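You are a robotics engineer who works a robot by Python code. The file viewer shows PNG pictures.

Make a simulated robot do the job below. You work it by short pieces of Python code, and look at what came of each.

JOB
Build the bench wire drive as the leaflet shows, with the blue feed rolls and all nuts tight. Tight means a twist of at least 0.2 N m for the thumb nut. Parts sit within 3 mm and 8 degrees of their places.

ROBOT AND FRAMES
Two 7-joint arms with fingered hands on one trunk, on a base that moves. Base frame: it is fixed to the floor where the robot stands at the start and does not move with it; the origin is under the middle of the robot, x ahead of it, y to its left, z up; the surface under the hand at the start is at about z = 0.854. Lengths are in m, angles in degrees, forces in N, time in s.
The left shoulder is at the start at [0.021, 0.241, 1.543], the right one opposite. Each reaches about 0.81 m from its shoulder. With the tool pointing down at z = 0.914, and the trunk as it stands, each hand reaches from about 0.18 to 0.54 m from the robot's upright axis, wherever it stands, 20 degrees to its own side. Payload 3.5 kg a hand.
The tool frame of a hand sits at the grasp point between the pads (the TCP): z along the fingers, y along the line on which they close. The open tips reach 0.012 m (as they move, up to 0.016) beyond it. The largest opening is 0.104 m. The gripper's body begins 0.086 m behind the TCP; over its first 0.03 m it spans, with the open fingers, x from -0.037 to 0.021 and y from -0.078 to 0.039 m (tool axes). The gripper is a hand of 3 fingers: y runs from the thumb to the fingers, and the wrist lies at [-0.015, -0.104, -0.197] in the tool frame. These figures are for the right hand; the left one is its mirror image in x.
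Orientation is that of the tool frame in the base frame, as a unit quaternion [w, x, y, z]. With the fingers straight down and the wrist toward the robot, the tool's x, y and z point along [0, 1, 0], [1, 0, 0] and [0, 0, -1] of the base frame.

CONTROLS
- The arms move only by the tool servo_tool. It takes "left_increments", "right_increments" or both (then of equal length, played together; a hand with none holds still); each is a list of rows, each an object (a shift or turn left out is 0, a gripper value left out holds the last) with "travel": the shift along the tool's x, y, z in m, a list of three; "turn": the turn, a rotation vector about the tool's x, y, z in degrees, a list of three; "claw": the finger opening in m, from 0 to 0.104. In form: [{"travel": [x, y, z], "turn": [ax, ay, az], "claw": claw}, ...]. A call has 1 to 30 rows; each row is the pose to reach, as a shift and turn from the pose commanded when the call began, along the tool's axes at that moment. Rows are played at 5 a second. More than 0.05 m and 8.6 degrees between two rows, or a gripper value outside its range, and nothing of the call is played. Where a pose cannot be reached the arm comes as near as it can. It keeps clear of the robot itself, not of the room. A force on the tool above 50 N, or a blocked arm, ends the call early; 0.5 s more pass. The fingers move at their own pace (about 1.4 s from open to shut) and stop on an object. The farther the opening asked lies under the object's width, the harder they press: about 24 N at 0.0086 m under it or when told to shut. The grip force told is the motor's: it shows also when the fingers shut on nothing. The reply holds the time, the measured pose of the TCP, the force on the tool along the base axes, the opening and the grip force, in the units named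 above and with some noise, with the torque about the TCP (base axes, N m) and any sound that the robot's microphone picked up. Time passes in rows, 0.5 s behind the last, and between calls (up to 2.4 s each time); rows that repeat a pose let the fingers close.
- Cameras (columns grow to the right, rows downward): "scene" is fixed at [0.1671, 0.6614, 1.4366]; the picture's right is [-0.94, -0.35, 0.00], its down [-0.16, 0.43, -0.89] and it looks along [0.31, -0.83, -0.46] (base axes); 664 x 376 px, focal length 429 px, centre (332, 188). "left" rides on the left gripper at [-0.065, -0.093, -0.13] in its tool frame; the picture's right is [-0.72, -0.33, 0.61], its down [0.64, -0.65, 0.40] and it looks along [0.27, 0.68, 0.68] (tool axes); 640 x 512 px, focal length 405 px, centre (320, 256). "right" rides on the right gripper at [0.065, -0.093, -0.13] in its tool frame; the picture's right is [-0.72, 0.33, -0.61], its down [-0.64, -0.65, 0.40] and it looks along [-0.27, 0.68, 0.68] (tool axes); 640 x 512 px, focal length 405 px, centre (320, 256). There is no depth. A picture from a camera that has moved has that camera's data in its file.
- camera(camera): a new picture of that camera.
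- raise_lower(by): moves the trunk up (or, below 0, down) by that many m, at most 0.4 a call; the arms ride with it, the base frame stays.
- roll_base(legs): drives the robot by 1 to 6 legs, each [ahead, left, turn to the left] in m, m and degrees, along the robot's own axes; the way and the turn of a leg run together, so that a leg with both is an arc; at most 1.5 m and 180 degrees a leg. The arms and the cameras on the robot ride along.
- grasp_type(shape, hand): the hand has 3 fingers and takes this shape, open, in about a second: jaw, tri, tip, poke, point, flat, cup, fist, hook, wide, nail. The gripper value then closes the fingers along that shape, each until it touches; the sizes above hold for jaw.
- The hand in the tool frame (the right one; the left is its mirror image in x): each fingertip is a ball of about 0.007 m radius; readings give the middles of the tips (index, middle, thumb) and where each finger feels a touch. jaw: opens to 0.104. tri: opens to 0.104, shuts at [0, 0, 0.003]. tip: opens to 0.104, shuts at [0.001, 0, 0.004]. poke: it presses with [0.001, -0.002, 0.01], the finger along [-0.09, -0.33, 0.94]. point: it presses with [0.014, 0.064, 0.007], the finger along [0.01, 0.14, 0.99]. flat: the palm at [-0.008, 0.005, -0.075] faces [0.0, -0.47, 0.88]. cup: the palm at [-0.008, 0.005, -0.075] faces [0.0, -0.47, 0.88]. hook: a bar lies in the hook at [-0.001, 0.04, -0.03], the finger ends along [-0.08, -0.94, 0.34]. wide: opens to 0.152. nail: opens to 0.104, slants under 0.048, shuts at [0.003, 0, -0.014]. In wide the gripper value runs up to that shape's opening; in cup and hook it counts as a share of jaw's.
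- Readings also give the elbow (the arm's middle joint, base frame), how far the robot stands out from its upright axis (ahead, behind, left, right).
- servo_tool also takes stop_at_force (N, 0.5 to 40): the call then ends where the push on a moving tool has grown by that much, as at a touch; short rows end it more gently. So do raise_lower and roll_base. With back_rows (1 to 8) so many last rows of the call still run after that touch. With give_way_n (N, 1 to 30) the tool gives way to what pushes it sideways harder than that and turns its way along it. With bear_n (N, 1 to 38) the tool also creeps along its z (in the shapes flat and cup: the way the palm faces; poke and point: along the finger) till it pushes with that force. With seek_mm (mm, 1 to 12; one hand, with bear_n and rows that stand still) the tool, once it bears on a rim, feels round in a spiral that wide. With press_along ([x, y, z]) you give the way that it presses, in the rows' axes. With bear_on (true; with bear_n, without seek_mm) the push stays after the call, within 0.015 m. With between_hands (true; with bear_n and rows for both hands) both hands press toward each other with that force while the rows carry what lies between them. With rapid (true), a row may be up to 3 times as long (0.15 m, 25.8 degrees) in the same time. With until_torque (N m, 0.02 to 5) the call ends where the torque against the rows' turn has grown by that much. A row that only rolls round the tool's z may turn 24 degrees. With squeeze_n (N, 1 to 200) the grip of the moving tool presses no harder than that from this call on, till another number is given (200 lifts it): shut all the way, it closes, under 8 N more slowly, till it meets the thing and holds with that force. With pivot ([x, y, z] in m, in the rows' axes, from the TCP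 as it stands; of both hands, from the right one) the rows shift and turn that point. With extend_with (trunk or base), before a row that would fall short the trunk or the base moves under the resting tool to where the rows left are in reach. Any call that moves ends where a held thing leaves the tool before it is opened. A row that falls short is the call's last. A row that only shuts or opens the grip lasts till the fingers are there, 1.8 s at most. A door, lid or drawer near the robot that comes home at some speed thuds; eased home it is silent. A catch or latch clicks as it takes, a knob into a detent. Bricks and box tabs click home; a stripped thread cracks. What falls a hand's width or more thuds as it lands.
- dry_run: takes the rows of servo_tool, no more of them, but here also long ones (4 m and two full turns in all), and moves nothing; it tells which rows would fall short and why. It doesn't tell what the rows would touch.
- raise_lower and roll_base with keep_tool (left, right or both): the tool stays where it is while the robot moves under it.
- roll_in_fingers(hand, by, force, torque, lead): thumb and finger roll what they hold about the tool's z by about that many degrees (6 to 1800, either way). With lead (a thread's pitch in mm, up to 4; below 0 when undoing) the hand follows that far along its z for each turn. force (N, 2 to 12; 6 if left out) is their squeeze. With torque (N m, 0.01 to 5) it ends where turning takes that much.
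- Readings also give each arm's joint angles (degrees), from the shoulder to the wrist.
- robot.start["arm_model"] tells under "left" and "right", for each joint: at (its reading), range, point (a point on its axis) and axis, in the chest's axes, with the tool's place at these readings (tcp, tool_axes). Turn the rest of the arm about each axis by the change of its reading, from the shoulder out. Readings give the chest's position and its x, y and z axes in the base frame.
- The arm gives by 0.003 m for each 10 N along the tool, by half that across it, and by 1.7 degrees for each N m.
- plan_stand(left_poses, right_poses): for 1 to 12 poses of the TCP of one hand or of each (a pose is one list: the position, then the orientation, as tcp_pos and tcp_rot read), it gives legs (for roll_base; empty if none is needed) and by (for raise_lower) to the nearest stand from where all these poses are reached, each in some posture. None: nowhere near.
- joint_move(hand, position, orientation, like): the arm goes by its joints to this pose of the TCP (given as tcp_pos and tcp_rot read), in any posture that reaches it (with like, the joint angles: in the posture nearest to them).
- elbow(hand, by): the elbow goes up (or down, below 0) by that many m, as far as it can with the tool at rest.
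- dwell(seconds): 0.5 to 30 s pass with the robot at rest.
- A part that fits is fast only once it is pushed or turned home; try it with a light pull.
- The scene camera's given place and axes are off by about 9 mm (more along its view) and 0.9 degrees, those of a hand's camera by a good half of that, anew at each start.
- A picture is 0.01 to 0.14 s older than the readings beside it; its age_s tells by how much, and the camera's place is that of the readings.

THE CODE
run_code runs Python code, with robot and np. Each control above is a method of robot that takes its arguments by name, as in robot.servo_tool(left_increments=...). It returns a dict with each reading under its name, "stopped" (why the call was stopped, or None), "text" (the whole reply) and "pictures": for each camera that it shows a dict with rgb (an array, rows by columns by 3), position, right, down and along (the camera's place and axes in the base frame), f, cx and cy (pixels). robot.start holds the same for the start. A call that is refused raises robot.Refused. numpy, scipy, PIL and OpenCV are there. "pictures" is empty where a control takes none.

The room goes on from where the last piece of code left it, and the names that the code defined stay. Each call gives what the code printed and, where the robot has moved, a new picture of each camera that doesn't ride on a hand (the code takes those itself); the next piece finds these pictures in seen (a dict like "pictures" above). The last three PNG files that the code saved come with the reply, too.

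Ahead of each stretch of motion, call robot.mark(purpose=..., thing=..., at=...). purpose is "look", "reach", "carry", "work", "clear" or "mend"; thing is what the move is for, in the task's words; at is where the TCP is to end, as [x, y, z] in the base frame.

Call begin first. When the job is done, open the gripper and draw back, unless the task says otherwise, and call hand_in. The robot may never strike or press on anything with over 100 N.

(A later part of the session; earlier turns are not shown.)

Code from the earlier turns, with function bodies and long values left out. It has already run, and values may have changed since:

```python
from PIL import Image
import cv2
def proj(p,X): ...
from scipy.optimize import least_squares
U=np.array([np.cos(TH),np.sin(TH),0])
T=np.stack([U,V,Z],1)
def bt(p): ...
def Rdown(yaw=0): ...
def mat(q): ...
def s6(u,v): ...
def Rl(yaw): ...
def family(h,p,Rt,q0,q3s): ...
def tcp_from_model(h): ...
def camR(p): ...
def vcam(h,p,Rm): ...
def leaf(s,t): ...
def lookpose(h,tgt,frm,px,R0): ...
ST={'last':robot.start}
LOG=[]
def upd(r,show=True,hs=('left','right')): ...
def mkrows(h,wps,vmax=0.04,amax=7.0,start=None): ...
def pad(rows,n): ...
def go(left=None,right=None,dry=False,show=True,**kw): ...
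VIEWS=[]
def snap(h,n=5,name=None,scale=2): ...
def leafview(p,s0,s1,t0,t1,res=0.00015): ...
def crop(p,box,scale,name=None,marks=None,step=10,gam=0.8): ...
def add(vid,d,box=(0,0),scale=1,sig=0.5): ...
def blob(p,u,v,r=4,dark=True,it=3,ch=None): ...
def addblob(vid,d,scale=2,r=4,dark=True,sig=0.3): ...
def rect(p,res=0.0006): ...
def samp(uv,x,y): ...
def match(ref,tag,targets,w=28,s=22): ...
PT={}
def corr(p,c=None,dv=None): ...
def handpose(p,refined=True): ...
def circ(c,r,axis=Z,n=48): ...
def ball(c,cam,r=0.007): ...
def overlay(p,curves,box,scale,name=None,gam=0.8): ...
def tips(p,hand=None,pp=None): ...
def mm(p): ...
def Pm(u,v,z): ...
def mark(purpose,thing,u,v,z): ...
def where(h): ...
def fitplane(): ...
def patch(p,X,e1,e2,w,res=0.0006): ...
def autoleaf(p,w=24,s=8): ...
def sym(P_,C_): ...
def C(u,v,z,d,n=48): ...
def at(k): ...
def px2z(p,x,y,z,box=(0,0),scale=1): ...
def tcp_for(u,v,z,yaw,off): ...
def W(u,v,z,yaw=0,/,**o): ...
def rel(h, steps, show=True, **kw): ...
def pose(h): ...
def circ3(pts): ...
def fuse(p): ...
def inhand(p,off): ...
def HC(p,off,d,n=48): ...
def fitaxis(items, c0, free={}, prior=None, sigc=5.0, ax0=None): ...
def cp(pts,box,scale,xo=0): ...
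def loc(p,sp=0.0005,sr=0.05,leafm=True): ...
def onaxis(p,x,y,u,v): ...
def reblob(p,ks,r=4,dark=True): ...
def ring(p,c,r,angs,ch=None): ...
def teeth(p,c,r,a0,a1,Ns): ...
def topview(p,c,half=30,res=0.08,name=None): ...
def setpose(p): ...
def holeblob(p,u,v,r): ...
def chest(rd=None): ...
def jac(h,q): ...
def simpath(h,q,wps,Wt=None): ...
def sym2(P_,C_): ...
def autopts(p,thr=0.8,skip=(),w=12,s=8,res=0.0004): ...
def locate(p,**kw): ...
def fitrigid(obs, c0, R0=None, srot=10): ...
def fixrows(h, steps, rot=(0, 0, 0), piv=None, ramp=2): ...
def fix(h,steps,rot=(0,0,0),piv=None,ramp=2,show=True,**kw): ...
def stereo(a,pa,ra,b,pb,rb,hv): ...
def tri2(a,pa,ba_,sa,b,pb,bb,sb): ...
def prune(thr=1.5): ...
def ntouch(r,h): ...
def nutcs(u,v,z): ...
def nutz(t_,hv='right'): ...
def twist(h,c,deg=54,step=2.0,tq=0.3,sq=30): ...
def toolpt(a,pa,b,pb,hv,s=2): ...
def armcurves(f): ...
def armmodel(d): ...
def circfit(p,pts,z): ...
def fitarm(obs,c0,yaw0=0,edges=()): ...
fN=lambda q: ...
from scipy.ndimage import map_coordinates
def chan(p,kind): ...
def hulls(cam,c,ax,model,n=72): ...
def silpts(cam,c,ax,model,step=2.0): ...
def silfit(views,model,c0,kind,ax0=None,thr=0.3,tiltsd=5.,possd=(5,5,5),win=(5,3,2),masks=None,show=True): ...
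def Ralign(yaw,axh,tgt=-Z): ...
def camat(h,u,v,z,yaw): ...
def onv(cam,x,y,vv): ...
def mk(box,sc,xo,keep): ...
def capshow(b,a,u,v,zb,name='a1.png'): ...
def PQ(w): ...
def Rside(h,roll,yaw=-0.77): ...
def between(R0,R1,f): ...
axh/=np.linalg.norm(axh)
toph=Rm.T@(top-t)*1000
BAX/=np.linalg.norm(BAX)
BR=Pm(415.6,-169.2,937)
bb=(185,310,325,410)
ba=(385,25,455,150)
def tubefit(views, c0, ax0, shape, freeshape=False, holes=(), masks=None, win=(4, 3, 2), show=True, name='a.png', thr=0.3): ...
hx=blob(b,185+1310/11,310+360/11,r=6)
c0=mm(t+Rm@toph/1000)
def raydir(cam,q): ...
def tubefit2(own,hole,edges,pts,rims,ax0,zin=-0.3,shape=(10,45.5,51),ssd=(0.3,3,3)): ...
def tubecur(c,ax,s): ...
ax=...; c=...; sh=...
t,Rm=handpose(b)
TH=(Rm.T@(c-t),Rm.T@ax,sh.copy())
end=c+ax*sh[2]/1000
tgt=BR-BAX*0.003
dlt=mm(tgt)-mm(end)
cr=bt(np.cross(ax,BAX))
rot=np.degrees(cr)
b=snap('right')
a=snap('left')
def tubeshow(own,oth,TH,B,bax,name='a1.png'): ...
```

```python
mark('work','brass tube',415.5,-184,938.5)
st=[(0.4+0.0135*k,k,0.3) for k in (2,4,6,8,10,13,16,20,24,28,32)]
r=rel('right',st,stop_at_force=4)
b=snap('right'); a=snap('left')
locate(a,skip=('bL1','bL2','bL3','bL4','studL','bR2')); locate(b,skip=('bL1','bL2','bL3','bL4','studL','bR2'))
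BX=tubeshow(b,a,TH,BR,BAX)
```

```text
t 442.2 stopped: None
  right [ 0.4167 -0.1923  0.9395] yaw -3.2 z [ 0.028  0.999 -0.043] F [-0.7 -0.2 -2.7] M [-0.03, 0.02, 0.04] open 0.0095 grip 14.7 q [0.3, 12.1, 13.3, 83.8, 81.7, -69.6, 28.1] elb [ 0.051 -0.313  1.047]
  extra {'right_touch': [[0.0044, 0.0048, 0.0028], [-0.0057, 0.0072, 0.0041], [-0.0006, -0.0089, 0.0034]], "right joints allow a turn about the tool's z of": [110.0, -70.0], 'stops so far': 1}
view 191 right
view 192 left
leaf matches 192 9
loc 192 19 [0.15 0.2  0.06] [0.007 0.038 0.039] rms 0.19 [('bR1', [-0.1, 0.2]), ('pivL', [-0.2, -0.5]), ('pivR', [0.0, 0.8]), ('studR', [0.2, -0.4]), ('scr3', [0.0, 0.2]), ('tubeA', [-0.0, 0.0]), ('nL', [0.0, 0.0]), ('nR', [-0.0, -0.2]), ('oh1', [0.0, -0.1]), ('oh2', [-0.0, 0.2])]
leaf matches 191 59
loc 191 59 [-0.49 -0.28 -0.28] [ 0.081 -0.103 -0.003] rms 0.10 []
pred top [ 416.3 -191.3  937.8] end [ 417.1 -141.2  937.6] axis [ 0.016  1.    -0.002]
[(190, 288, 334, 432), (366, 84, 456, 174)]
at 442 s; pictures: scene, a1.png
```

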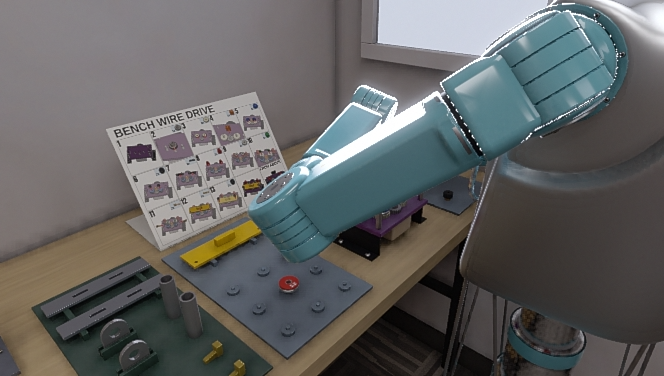

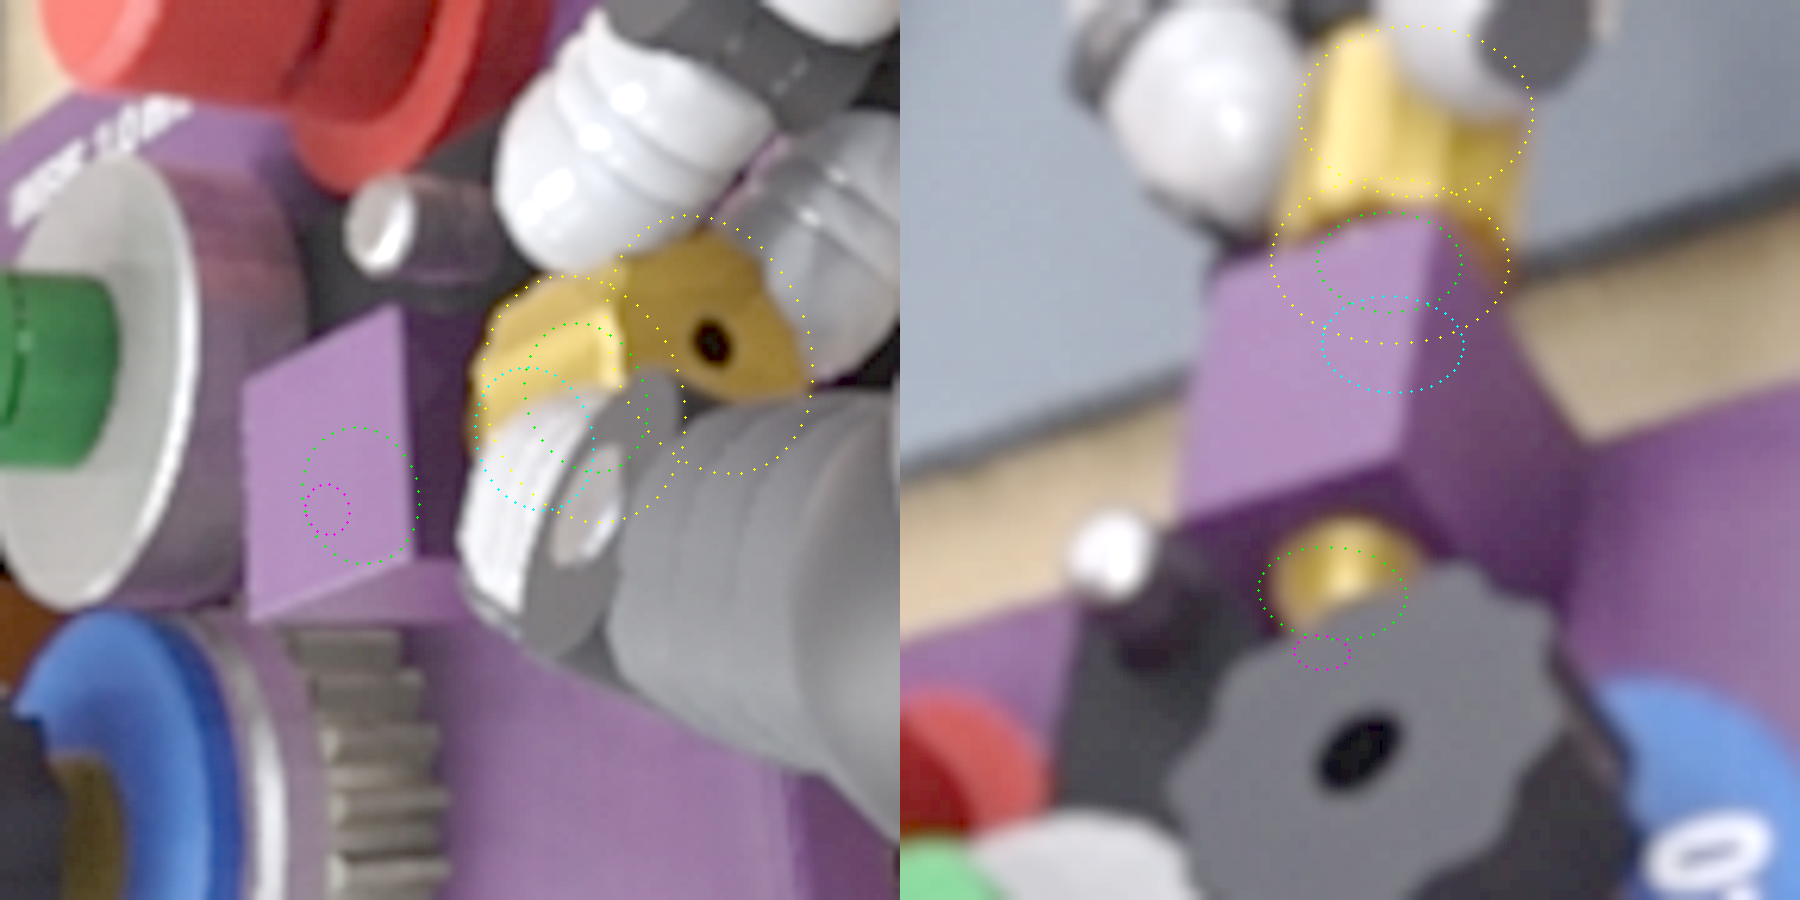

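```python
r=rel('right',[(-0.4,k,-0.7) for k in (2,4,6,7.5,9,10.5,12)],stop_at_force=8)
b=snap('right'); a=snap('left')
locate(a,skip=('bL1','bL2','bL3','bL4','studL','bR2','bR3','bR4')); locate(b,skip=('bL1','bL2','bL3','bL4','studL','bR2'))
BX=tubeshow(b,a,TH,BR,BAX)
```

```text
t 444.4 stopped: stopped in row 7 (right hand): the force on the tool changed by as much as was asked; the commanded pose now lies on the row's line, as far along as the tool got
  right [ 0.4171 -0.1854  0.9382] yaw -3.1 z [ 0.027  0.999 -0.041] F [-0.8 -2.7  0.4] M [0.0, -0.01, -0.01] open 0.0098 grip 14.3 q [-0.7, 14.0, 9.9, 84.5, 83.9, -66.1, 28.9] elb [ 0.045 -0.317  1.049]
  extra {'right_touch': [[0.0057, 0.0064, 0.0041], [-0.0059, 0.0073, 0.0043], [0.0002, -0.0088, 0.0031]], "right joints allow a turn about the tool's z of": [110.0, -70.0], 'stops so far': 1, 'stopped in row 7 (right hand)': "the force on the tool changed by as much as was asked; the commanded pose now lies on the row's line, as far along as the tool got"}
view 193 right
view 194 left
leaf matches 194 9
loc 194 19 [0.14 0.24 0.03] [0.006 0.033 0.041] rms 0.17 [('bR1', [-0.1, 0.3]), ('pivL', [-0.2, -0.6]), ('pivR', [-0.1, 0.5]), ('studR', [0.2, -0.3]), ('scr3', [0.0, 0.2]), ('tubeA', [0.0, 0.0]), ('nL', [0.1, 0.0]), ('nR', [-0.0, -0.2]), ('oh1', [0.0, -0.2]), ('oh2', [-0.1, 0.1])]
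leaf matches 193 58
loc 193 58 [-0.5  -0.08 -0.44] [ 0.082 -0.163  0.02 ] rms 0.10 []
pred top [ 415.5 -184.6  936.2] end [ 416.3 -134.5  936.2] axis [ 0.017  1.    -0.   ]
[(190, 288, 334, 432), (366, 91, 458, 183)]
at 444 s; pictures: scene, a1.png
```

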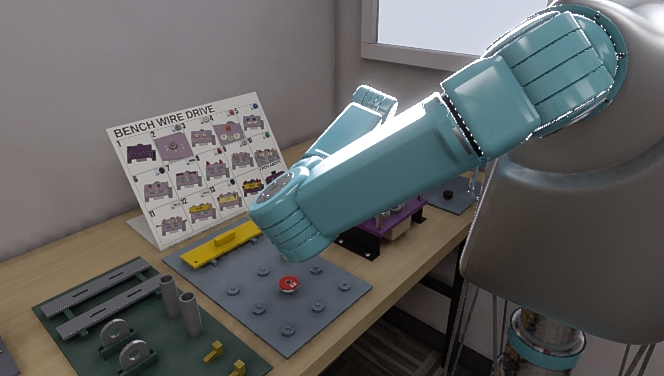

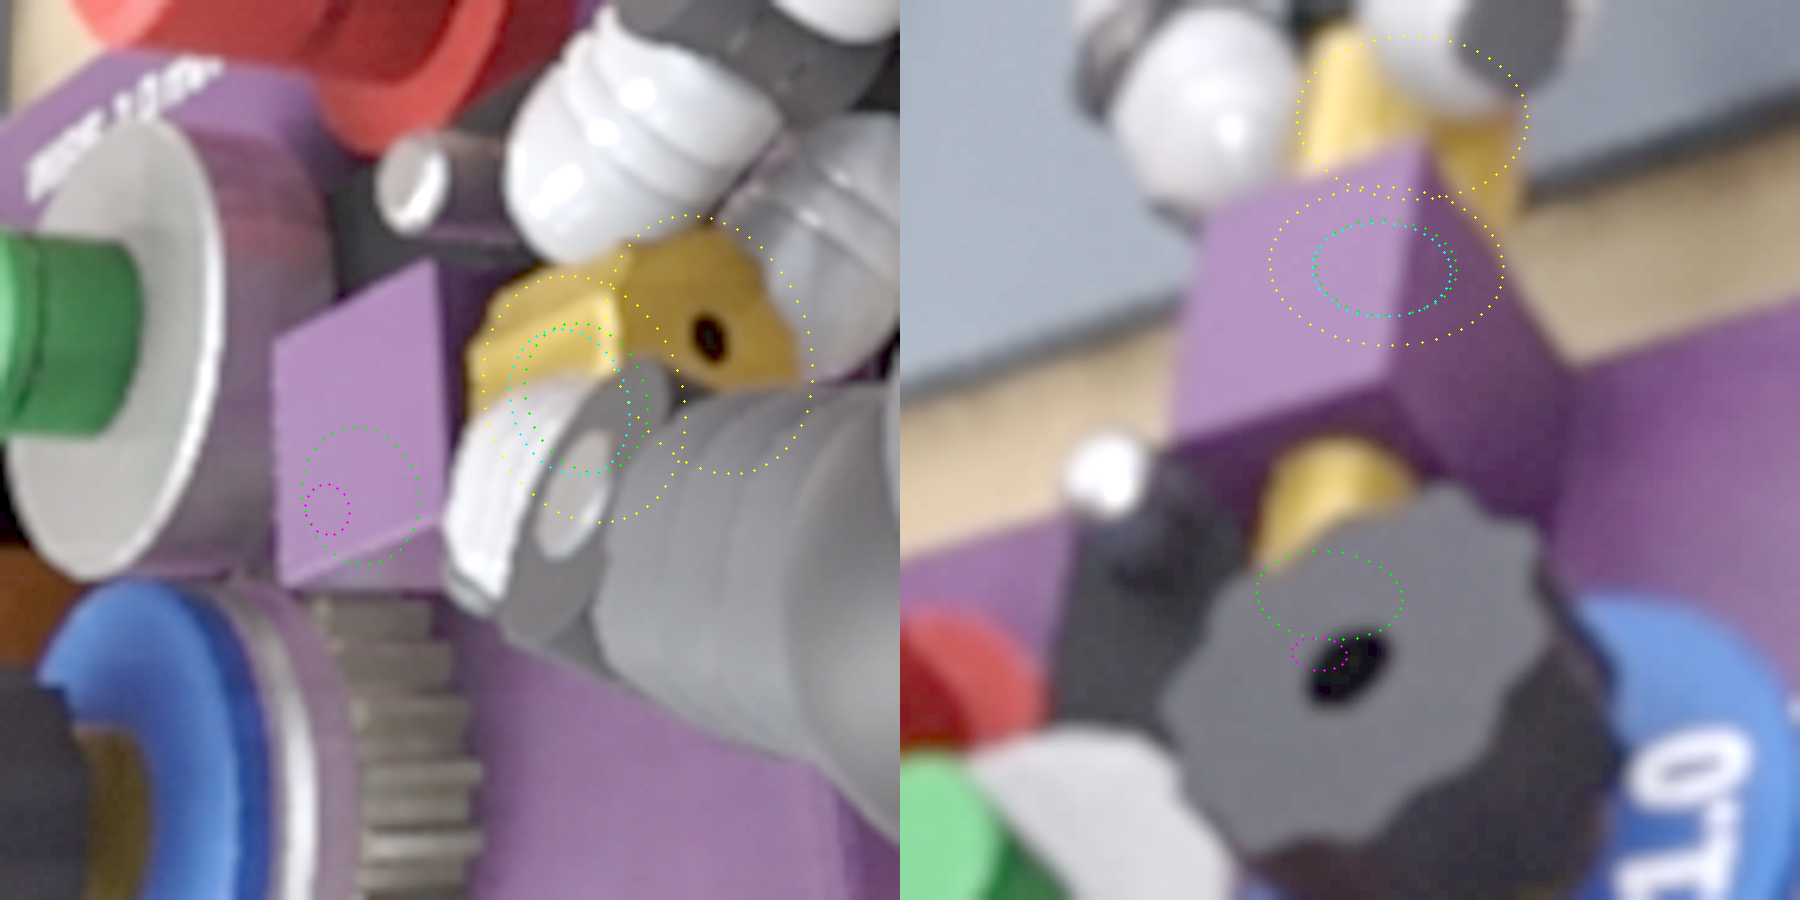

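```python
r=rel('right',[(0,k,0) for k in (1.5,3,4.5,6,7,7)],stop_at_force=14)
b=snap('right'); a=snap('left')
locate(a,skip=('bL1','bL2','bL3','bL4','studL','bR2','bR3','bR4')); locate(b,skip=('bL1','bL2','bL3','bL4','studL','bR2'))
BX=tubeshow(b,a,TH,BR,BAX)
```

```text
t 445.8 stopped: None
  right [ 0.4157 -0.1849  0.9374] yaw -3.4 z [ 0.033  0.999 -0.041] F [ -0.9 -12.5   0.7] M [0.03, 0.01, 0.08] open 0.0088 grip 15.2 q [-0.8, 13.8, 9.7, 84.9, 83.5, -65.7, 29.2] elb [ 0.051 -0.315  1.049]
  extra {'right_touch': [[0.0055, 0.0053, 0.0038], [-0.0057, 0.008, 0.0044], [-0.0016, -0.0091, 0.003]], "right joints allow a turn about the tool's z of": [110.0, -70.0], 'stops so far': 1}
view 195 right
view 196 left
leaf matches 196 9
loc 196 19 [ 0.36  0.34 -0.12] [-0.001  0.014  0.086] rms 0.20 [('bR1', [0.0, 0.3]), ('pivL', [-0.2, -0.4]), ('pivR', [0.1, 0.8]), ('studR', [0.2, -0.2]), ('scr3', [-0.0, 0.3]), ('tubeA', [-0.2, -0.0]), ('nL', [-0.0, -0.0]), ('nR', [0.1, -0.1]), ('oh1', [0.1, -0.1]), ('oh2', [-0.1, 0.0])]
leaf matches 195 58
loc 195 58 [-1.42 -0.36 -0.14] [ 0.088 -0.127  0.004] rms 0.10 []
pred top [ 415.6 -183.7  936.3] end [ 416.7 -133.6  936.2] axis [ 0.022  1.    -0.001]
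[(190, 288, 334, 432), (365, 93, 457, 185)]
at 446 s; pictures: scene, a1.png
```

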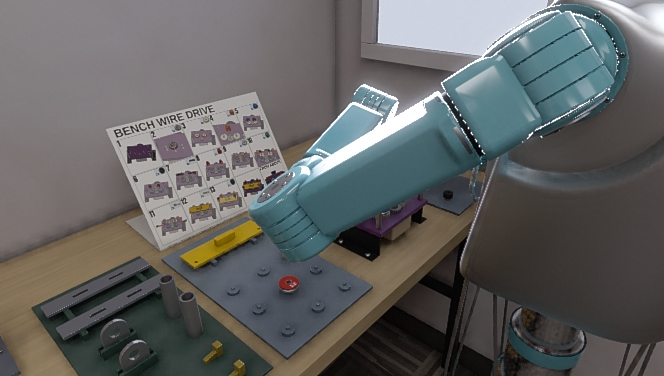

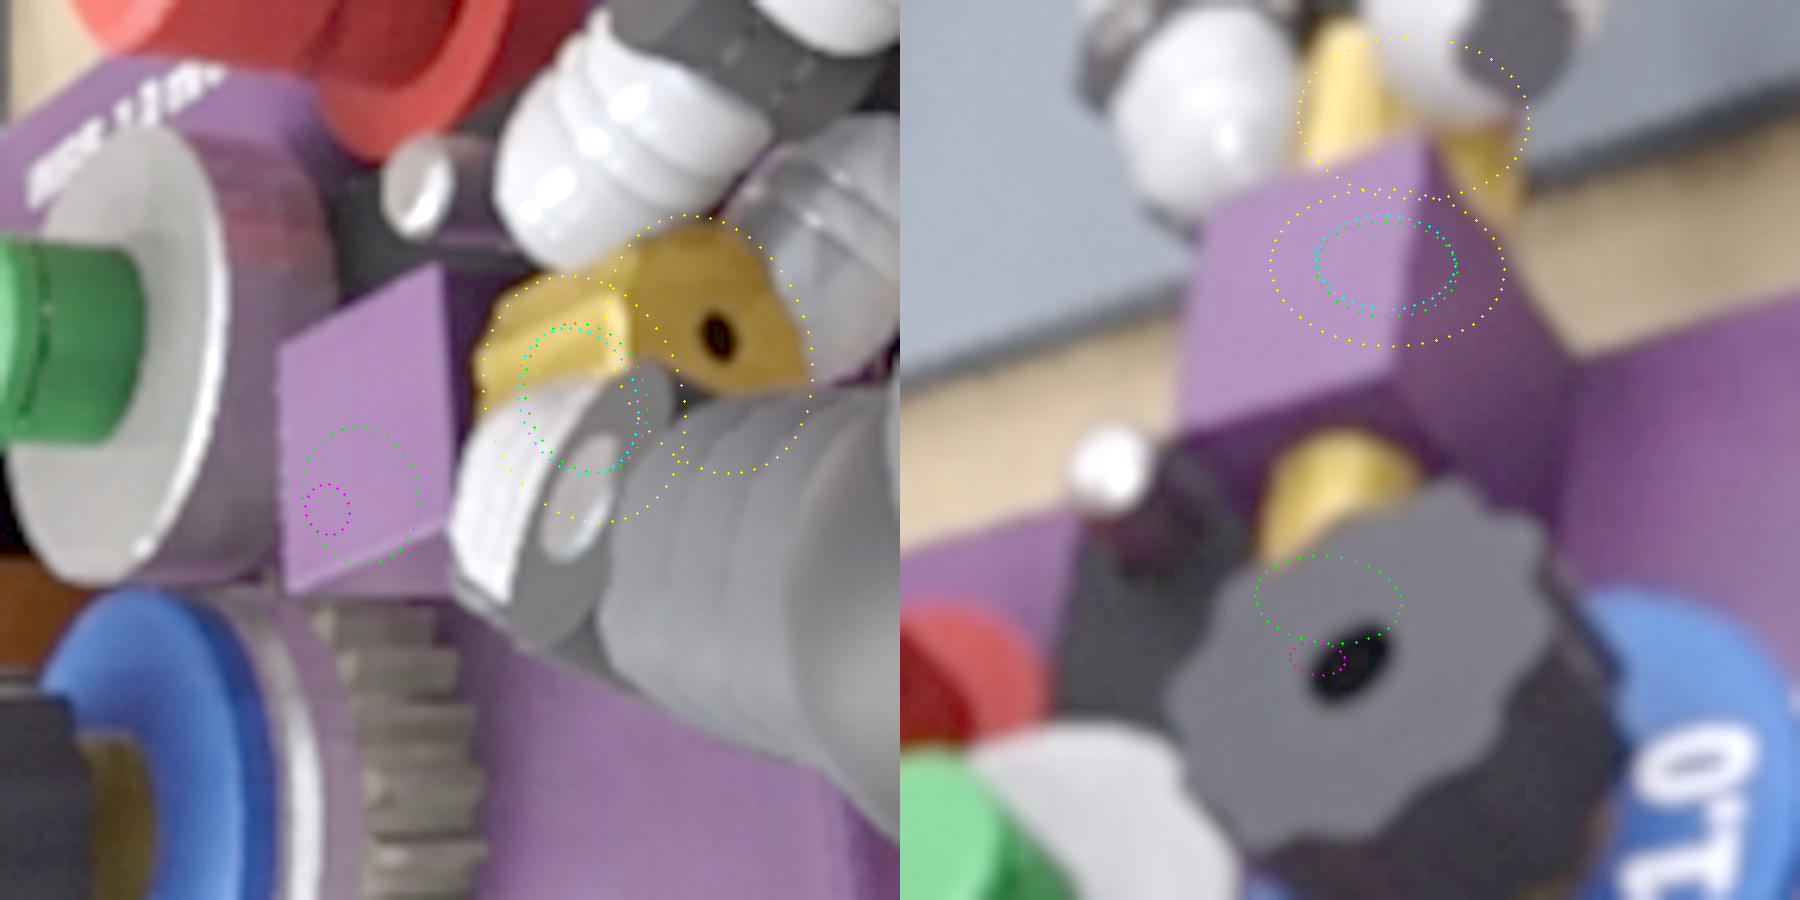

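```python
r=rel('right',[(0,-k,0) for k in (3,6,8,9.5,9.5,9.5)])
b=snap('right'); a=snap('left')
locate(a,skip=('bL1','bL2','bL3','bL4','studL','bR2','bR3','bR4')); locate(b,skip=('bL1','bL2','bL3','bL4','studL','bR2'))
BX=tubeshow(b,a,TH,BR,BAX)
```

```text
t 447.1 stopped: None
  right [ 0.4173 -0.1861  0.9398] yaw -3.0 z [ 0.026  0.999 -0.042] F [ 1.2 -0.1 -0.3] M [-0.04, 0.01, 0.0] open 0.0085 grip 15.1 q [-0.4, 14.1, 9.9, 84.3, 84.1, -66.3, 28.8] elb [ 0.049 -0.319  1.047]
  extra {'left_mean force': [0.0, 0.39, -0.2], 'right_mean force': [-0.22, 0.01, -0.42], 'right_touch': [[0.0053, 0.0051, 0.004], [-0.0054, 0.0069, 0.0047], [-0.001, -0.0091, 0.003]], "right joints allow a turn about the tool's z of": [110.0, -70.0], 'stops so far': 1}
view 197 right
view 198 left
leaf matches 198 9
loc 198 19 [0.06 0.96 0.36] [0.002 0.022 0.066] rms 0.20 [('bR1', [-0.0, 0.3]), ('pivL', [-0.3, -0.2]), ('pivR', [-0.1, 1.0]), ('studR', [0.2, -0.1]), ('scr3', [-0.0, 0.2]), ('tubeA', [-0.0, 0.0]), ('nL', [0.1, 0.0]), ('nR', [0.0, -0.1]), ('oh1', [0.0, -0.1]), ('oh2', [-0.2, 0.0])]
leaf matches 197 58
loc 197 58 [-0.66  0.06  0.17] [ 0.045 -0.079  0.027] rms 0.10 []
pred top [ 416.2 -185.7  937.1] end [ 417.  -135.5  937. ] axis [ 0.016  1.    -0.001]
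[(190, 288, 334, 432), (365, 89, 457, 181)]
at 447 s; pictures: scene, a1.png
```

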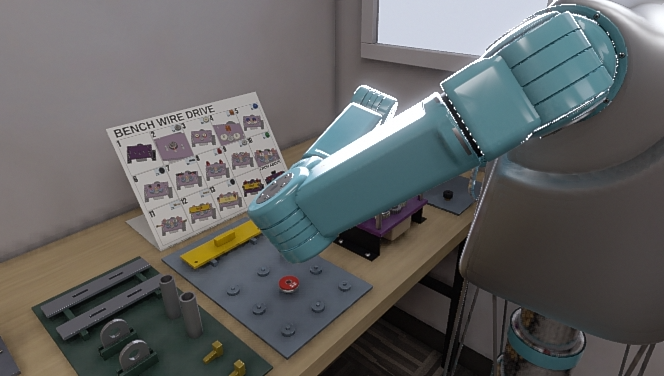

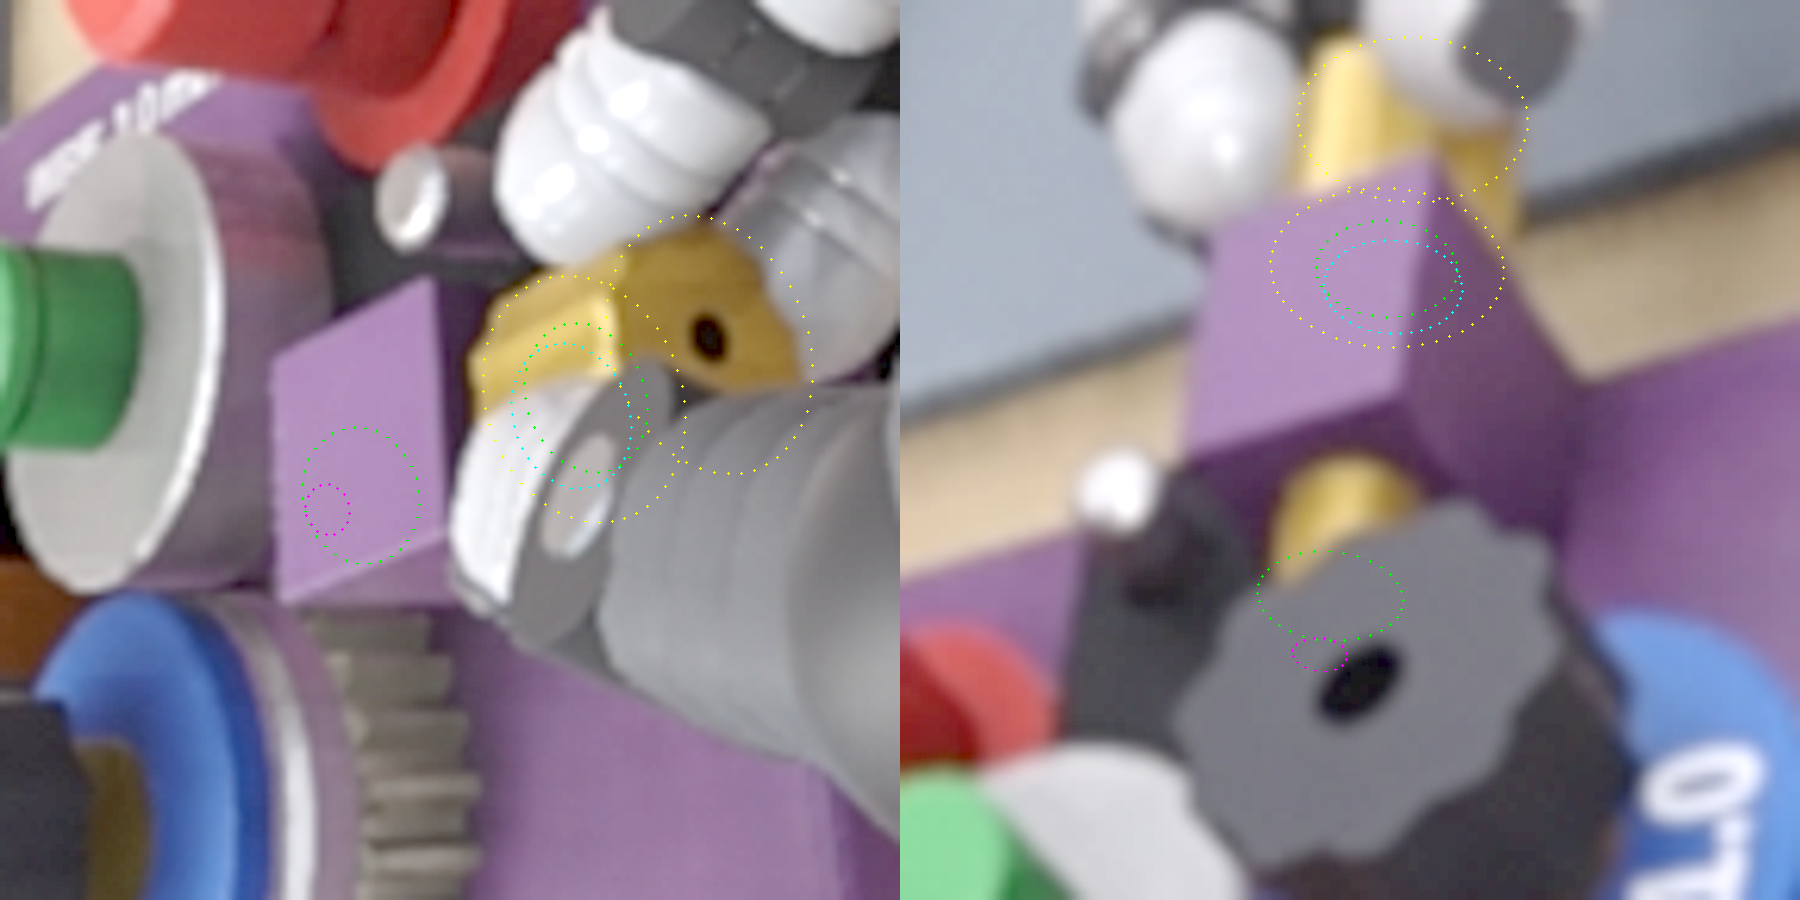

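```python
for l in LOG:
    if 'heard' in l: print(l['clock'],l['heard'],mm(np.array(l['left_tcp_pos'])),mm(np.array(l['right_tcp_pos'])),bt(l['right_force']).round(1),bt(l['left_force']).round(1))
for vid,(x,y) in ((193,(708,338)),(195,(718,336)),(197,(708,338))):
    p=VIEWS[vid]; h_=blob(p,190+x/6.25,288+y/6.25,r=6); cam=corr(p); d=raydir(cam,h_)
    A=np.c_[d,-BAX]; k=np.linalg.lstsq(A,BR-cam['position'],rcond=None)[0]; print(vid,'top at',round(k[1]*1000,2),'miss',(bt(cam['position']+d*k[0]-BR-BAX*k[1])*1000).round(2))
ims=[]
for vid in (195,197):
    p=VIEWS[vid]; cur=[(np.array([PT[k]]),0) for k in ('bR1','bR2','bR3','bR4','pivR')]+[(circ(BR,0.0088,BAX,60),2),(circ(BR-BAX*0.0145,0.0088,BAX,60),1)]
    ims.append(overlay(p,cur,(240,305,325,390),10,gam=0.55))
Image.fromarray(np.hstack(ims)).save('a1.png')
im=leafview(corr(VIEWS[187]),0.0,0.42,0.0,0.33,res=0.00018); im.save('a2.png')
```

```text
344.8 snap [ 499.5  150.1 1005.9] [463.9  -5.9 951.9] [-0.4 -0.8 -1. ] [-0.2  0.5 -0.4]
364.2 snap [ 499.4  150.2 1005.9] [ 466.  -136.4  953. ] [0.  0.2 1.4] [ 0.8  0.2 -0.7]
408.8 snap [ 422.4   97.8 1033. ] [437.4 -36.5 956.3] [-1.3 -3.9 12.1] [-0.4  0.3 -1. ]
424.5 snap [ 424.3   97.1 1033. ] [ 436.9 -107.8  955.7] [ 0.2 -0.7  0.9] [ 0.6  0.3 -0.5]
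193 top at -16.15 miss [ 0.09 -0.    0.04]
195 top at -16.01 miss [ 0.01 -0.    0.01]
197 top at -16.56 miss [ 0.99 -0.01  0.4 ]
at 447 s; pictures: a1.png, a2.png
```

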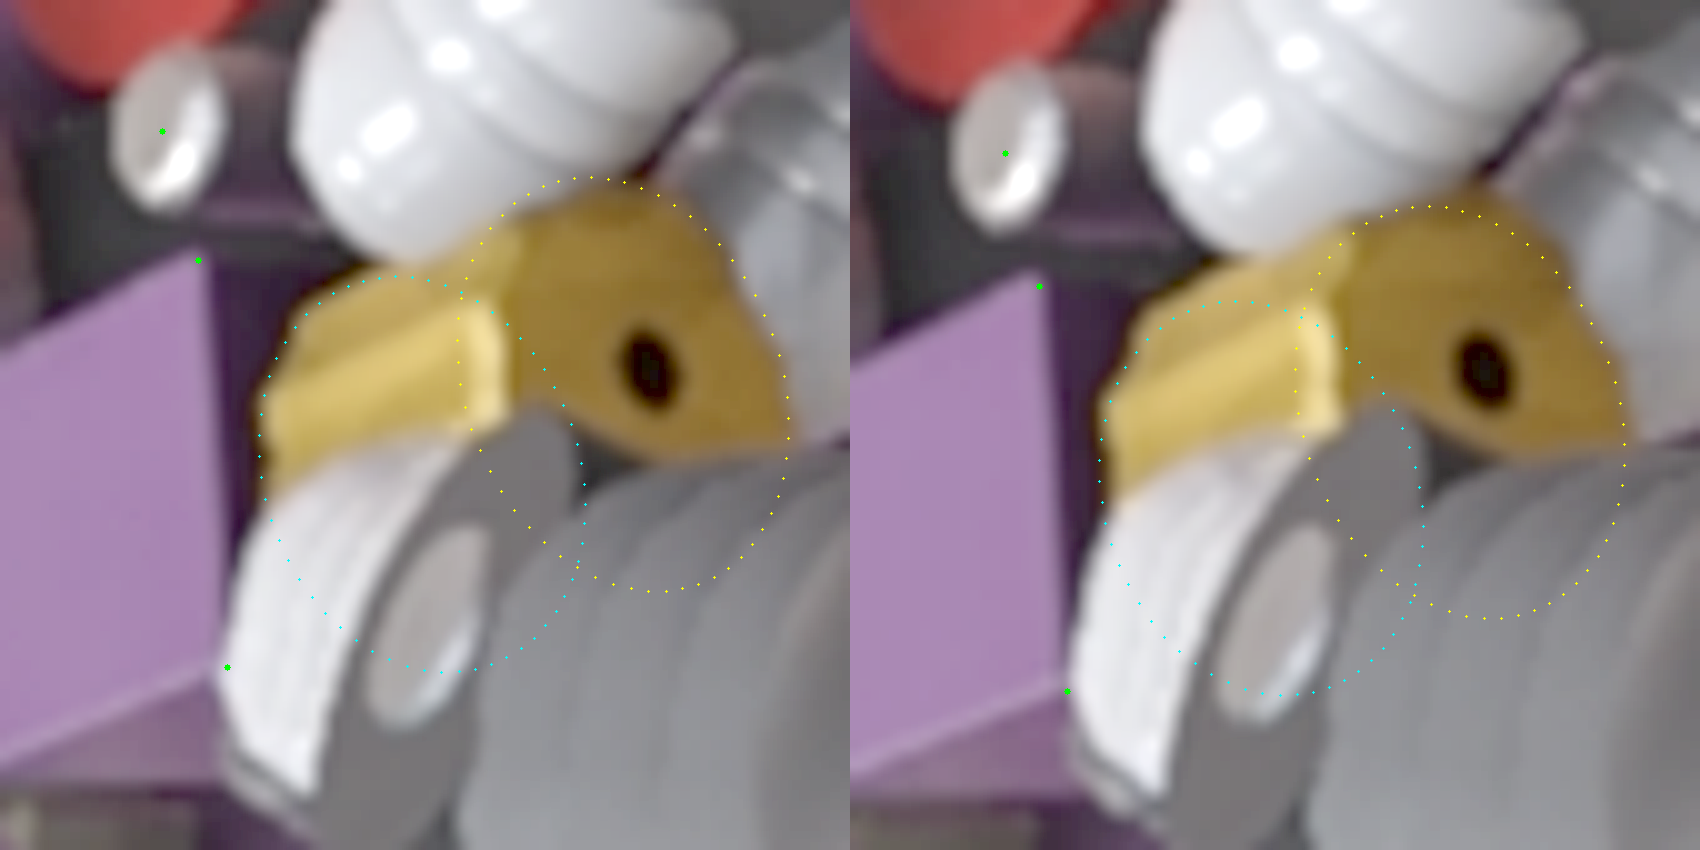

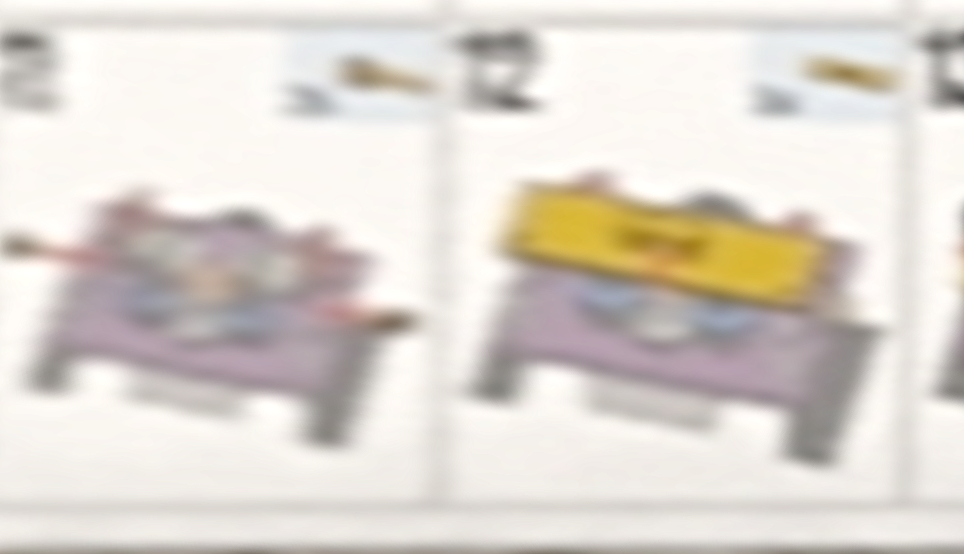

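```python
r=rel('right',[(-0.4,k,-0.5) for k in (2,5,8,11,13,14.5,14.5)],squeeze_n=24)
b=snap('right'); locate(b,skip=('bL1','bL2','bL3','bL4','studL','bR2'))
def tubedepth(p,B,bax,guess):
    h_=blob(p,*guess,r=6); cam=corr(p); d=raydir(cam,h_); k=np.linalg.lstsq(np.c_[d,-bax],B-cam['position'],rcond=None)[0]
    print('hole px',np.round(h_,1),'top at',round(k[1]*1000,2),'miss',(bt(cam['position']+d*k[0]-B-bax*k[1])*1000).round(2))
tubedepth(b,BR,BAX,(305,342))
cur=[(np.array([PT[k]]),0) for k in ('bR1','bR2','bR3','bR4','pivR')]+[(circ(BR,0.0088,BAX,60),2),(circ(BR-BAX*0.0145,0.0088,BAX,60),1)]
Image.fromarray(overlay(b,cur,(240,305,325,390),10,gam=0.55)).save('a1.png')
```

```text
t 448.6 stopped: None
  right [ 0.4162 -0.1837  0.9382] yaw -3.7 z [ 0.035  0.998 -0.044] F [ -1.8 -18.1   2.3] M [-0.01, 0.01, 0.01] open 0.0086 grip 24.1 q [-1.0, 13.6, 9.6, 85.4, 83.1, -65.3, 29.5] elb [ 0.045 -0.317  1.046]
  extra {'right_touch': [[0.0049, 0.0041, 0.003], [-0.0068, 0.0077, 0.0031], [-0.0027, -0.0076, 0.0011]], "right joints allow a turn about the tool's z of": [110.0, -70.0], 'stops so far': 1}
view 199 right
leaf matches 199 58
loc 199 58 [-0.78 -0.25 -0.1 ] [ 0.075 -0.114  0.014] rms 0.10 []
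hole px [307.9 340.2] top at -16.96 miss [ 0.15 -0.    0.06]
at 449 s; pictures: scene, a1.png
```

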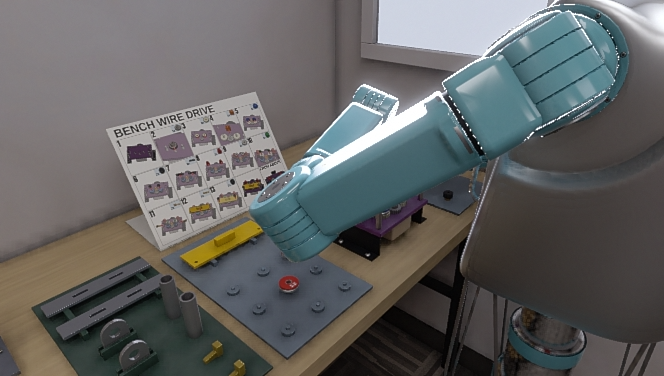

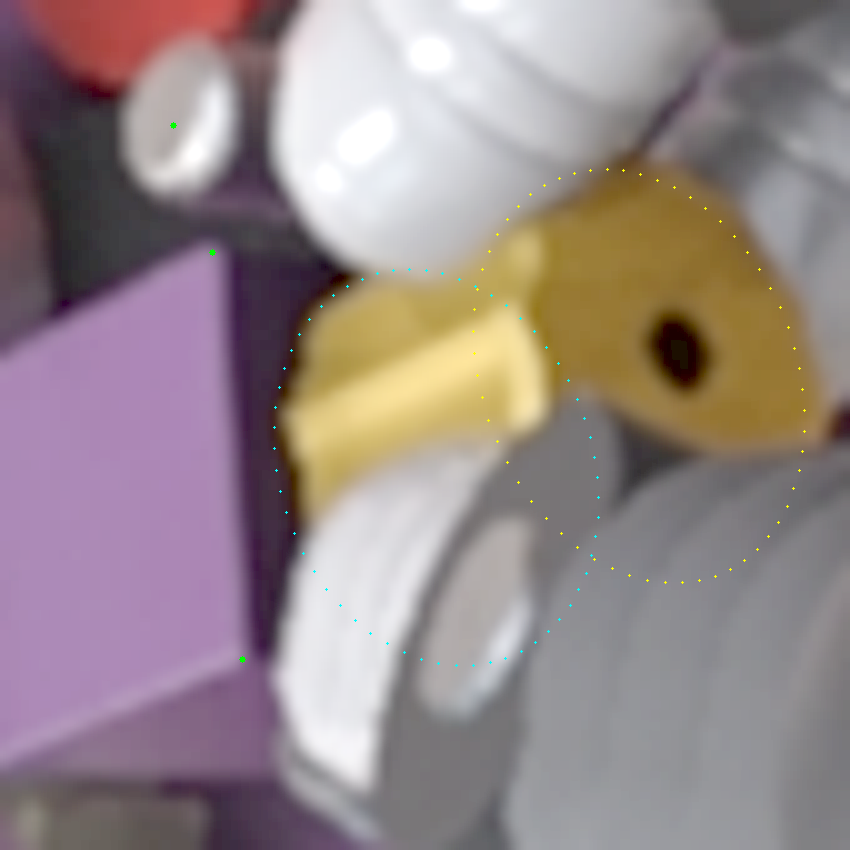

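```python
q=ST['last']['right_joint angles']; ql=ST['last']['left_joint angles']
Rn=pose('right')[1]
for (u,v,z,yaw) in ((385,-130,1025,20),(385,-130,1025,35),(385,-130,1025,45),(390,-150,1025,50)):
    R1=Rdown(yaw)
    wps=[W(416,-215,940,Rn),W(412,-235,985,between(Rn,R1,0.25)),W(400,-200,1035,between(Rn,R1,0.7)),W(u,v,z,yaw)]
    o=simpath('right',q,wps); e=o[-1][1]; cm=camat('right',u,v,z,yaw)
    print((u,v,z,yaw),o[-1][0],e,'elbow radius',np.hypot(*e[:2]).round(),'angle',np.degrees(np.arctan2(e[1],e[0])).round(),mm(cm['position']),[proj(cm,Pm(*x)).round(0).tolist() for x in ((418,24,937),(418,45,937),(418,95,937))])
for wp in ((600,225,1030,0),):
    o=simpath('left',ql,[W(480,110,1035,-25),W(*wp),W(655.7,224.8,925,0),W(655.7,224.8,904,0)]); print([(x[0].tolist(),x[1].tolist()) for x in o])
```

```text
(385, -130, 1025, 20) [ 20.3  28.6 -35.1 132.1  20.1 -92.1  29.6] [ 141.  -372.5 1086.4] elbow radius 398.0 angle -69.0 [ 275.6 -100.  1154.6] [[118.0, 141.0], [98.0, 113.0], [51.0, 45.0]]
(385, -130, 1025, 35) [ 20.   30.5 -30.7 129.7  32.4 -86.5  13.8] [ 139.2 -382.9 1091.2] elbow radius 407.0 angle -70.0 [ 271.6 -129.3 1154.6] [[181.0, 148.0], [171.0, 122.0], [147.0, 63.0]]
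(385, -130, 1025, 45) [ 20.6  31.  -28.4 127.1  40.7 -84.7   2.6] [ 141.6 -386.1 1094. ] elbow radius 411.0 angle -70.0 [ 273.2 -149.  1154.6] [[218.0, 158.0], [212.0, 134.0], [200.0, 81.0]]
(390, -150, 1025, 50) [ 20.1  33.2 -24.5 124.7  47.8 -83.4  -5.7] [ 138.5 -397.9 1100. ] elbow radius 421.0 angle -71.0 [ 280.3 -178.7 1154.6] [[226.0, 141.0], [222.0, 119.0], [214.0, 71.0]]
[([52.2, 36.9, -60.4, 110.7, 38.8, -72.8, 38.1], [241.2, 399.1, 1185.4]), ([57.4, 34.7, -55.3, 83.1, 37.0, -68.7, 40.5], [260.2, 389.8, 1203.4]), ([58.4, 18.6, -57.9, 44.5, 37.4, -45.7, 28.1], [288.5, 310.8, 1188.3]), ([58.1, 15.8, -58.0, 37.8, 38.1, -41.3, 25.7], [290.3, 296.3, 1185.2])]
at 449 s; pictures: none, as the robot has not moved
```

```python
mark('clear','brass tube',415.5,-212,940)
r=rel('right',[(0,-6,0),(0,-11.5,0),(0,-11.5,0,0.018),(0,-11.5,0,0.018),(0,-20,0.5),(0,-38,2)])
b=snap('right'); a=snap('left')
locate(a,skip=('bL1','bL2','bL3','bL4','studL','bR2','bR3','bR4')); locate(b,skip=('bL1','bL2','bL3','bL4','studL','bR2'))
q=proj(corr(b),BR-BAX*0.016); tubedepth(b,BR,BAX,q)
cur=[(np.array([PT[k]]),0) for k in ('bR1','bR2','bR3','bR4','pivR')]+[(circ(BR,0.0088,BAX,60),2),(circ(BR-BAX*0.0155,0.0088,BAX,60),1)]
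Image.fromarray(np.hstack([overlay(b,cur,(int(q[0])-60,int(q[1])-40,int(q[0])+30,int(q[1])+50),10,gam=0.55),overlay(a,cur,(375,85,450,160),12,gam=0.55)])).save('a1.png')
```

```text
t 450.9 stopped: None
  right [ 0.4158 -0.2102  0.9412] yaw -3.1 z [ 0.027  0.999 -0.041] F [-0.4  0.6  0.7] M [-0.01, 0.02, 0.03] open 0.0177 grip 0.1 q [0.3, 16.4, 11.7, 82.1, 86.4, -68.3, 27.4] elb [ 0.053 -0.33   1.051]
  extra {"right joints allow a turn about the tool's z of": [110.0, -70.0], 'stops so far': 1}
view 200 right
view 201 left
leaf matches 201 9
loc 201 19 [0.32 0.48 0.6 ] [0.003 0.033 0.068] rms 0.20 [('bR1', [-0.0, 0.4]), ('pivL', [-0.1, -0.4]), ('pivR', [-0.1, 0.9]), ('studR', [0.4, -0.1]), ('scr3', [-0.0, 0.2]), ('tubeA', [-0.1, 0.0]), ('nL', [0.1, -0.1]), ('nR', [0.0, -0.0]), ('oh1', [0.1, -0.1]), ('oh2', [-0.2, 0.1])]
leaf matches 200 65
loc 200 65 [-0.26 -0.48 -0.12] [ 0.085 -0.125  0.038] rms 0.10 []
hole px [272.2 354.7] top at -15.87 miss [ 2.22 -0.03  0.9 ]
at 451 s; pictures: scene, a1.png
```

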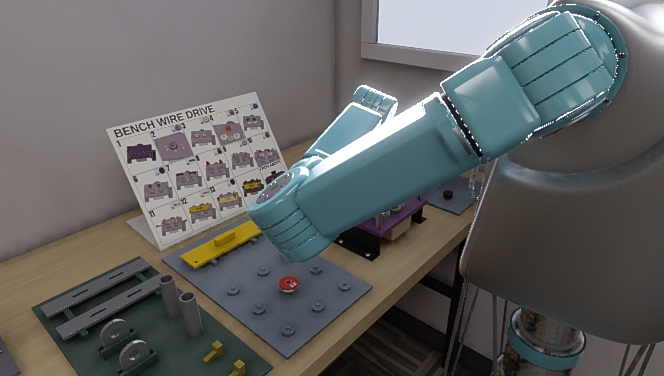

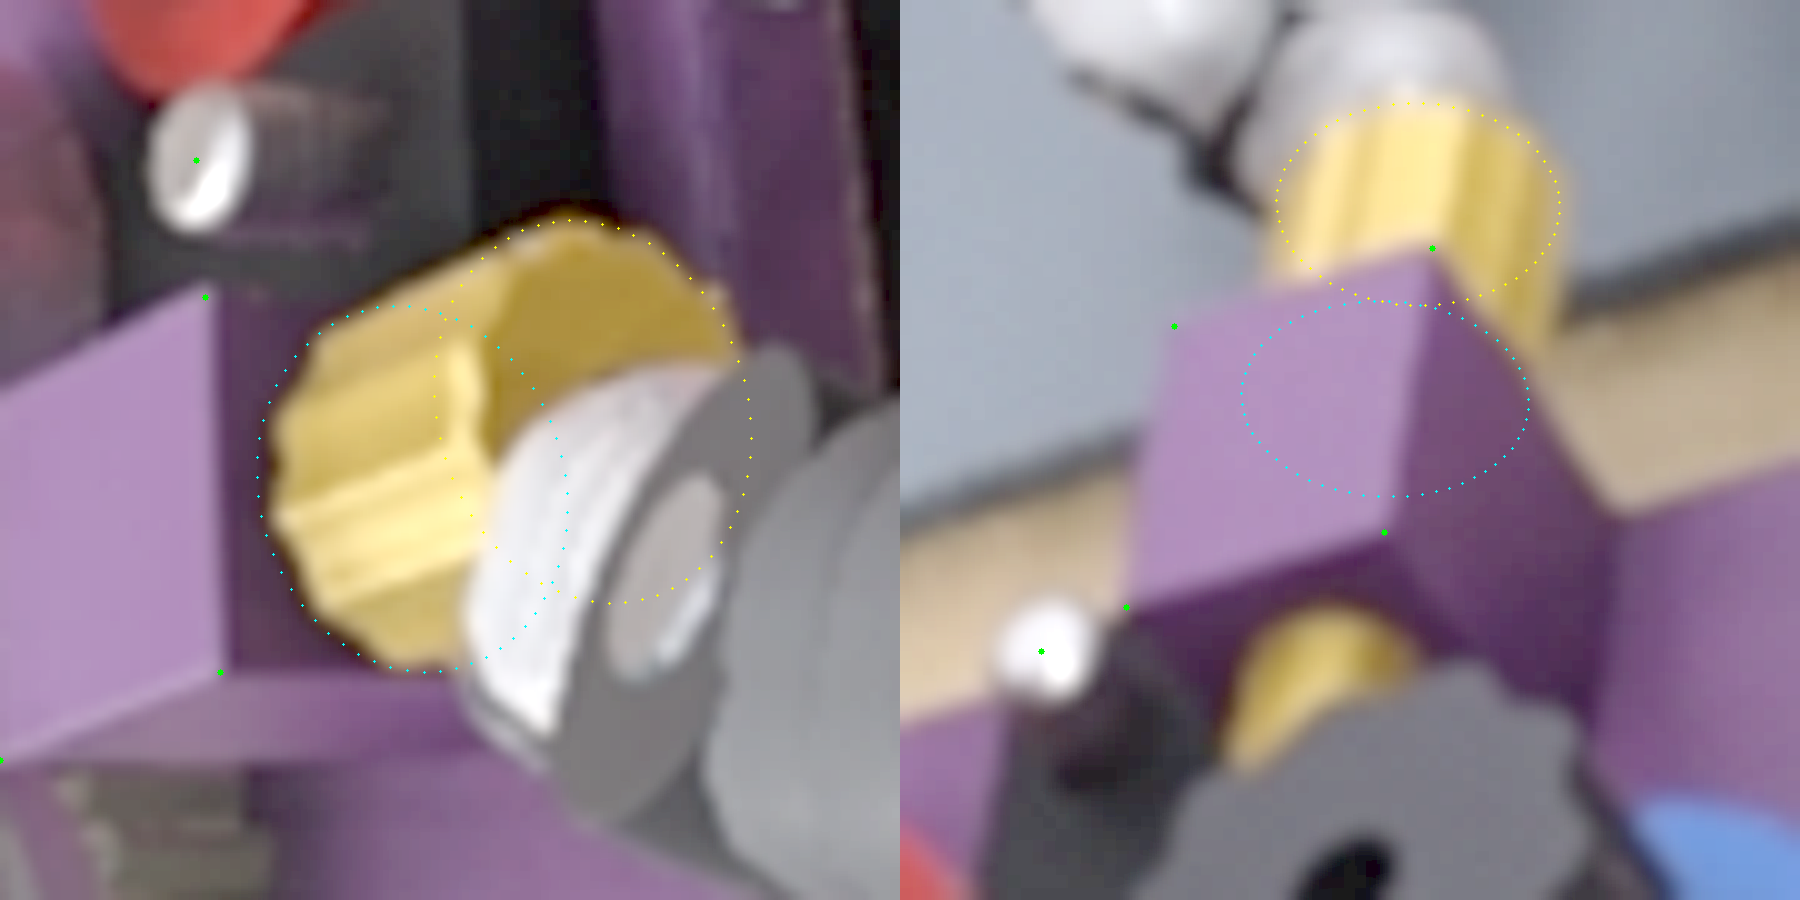

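```python
Rn=pose('right')[1]; R1=Rdown(45)
wr=[W(413,-228,985,between(Rn,R1,0.2)),W(402,-200,1032,between(Rn,R1,0.65)),W(385,-130,1027,45)]
wl=[W(480,110,1035,-25),W(600,225,1030,0)]
go(left=wl,right=wr,dry=True)
mark('reach','brass tube',622.6,-304.7,905)
r=go(left=wl,right=wr)
r=upd(robot.grasp_type(shape='tri',hand='left'),hs=['left'])
print(r['stands out'])
```

```text
18 every row is in reach
left fingertips at the last pose, as now bent (base frame): [[0.665, -0.016, 1.025], [0.67, 0.0, 1.025], [0.613, 0.01, 1.026]]
right fingertips at the last pose, as now bent (base frame): [[0.325, -0.243, 1.023], [0.333, -0.259, 1.023], [0.3, -0.266, 1.024]]
t 455.0 stopped: None
  left [0.5998 0.2248 1.0296] yaw -0.3 z [-0.006  0.002 -1.   ] F [-0.5 -0.1  0. ] M [0.02, -0.03, 0.0] open 0.0415 grip 0.0 q [57.5, 34.2, -55.2, 82.8, 36.9, -69.1, 40.1] elb [0.258 0.394 1.199]
  right [ 0.3843 -0.1316  1.0268] yaw 44.8 z [ 0.006 -0.001 -1.   ] F [-0.1  0.6  0. ] M [0.05, 0.0, -0.01] open 0.0168 grip 0.2 q [20.9, 32.0, -28.7, 127.4, 41.2, -84.1, 3.3] elb [ 0.141 -0.387  1.097]
  extra {"left joints allow a turn about the tool's z of": [80.0, -90.0], "right joints allow a turn about the tool's z of": [80.0, -210.0], 'stops so far': 1}
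t 455.9 stopped: None
  left [0.5998 0.2249 1.0295] yaw -0.3 z [-0.006  0.002 -1.   ] F [-0.6  0.1  0.1] M [0.01, 0.03, -0.01] open 0.0974 grip 0.0 q [57.5, 34.2, -55.2, 82.8, 36.9, -69.1, 40.1] elb [0.258 0.394 1.199]
  extra {'stops so far': 1}
[0.675, 0.24, 0.468, 0.461]
at 456 s; pictures: scene
```

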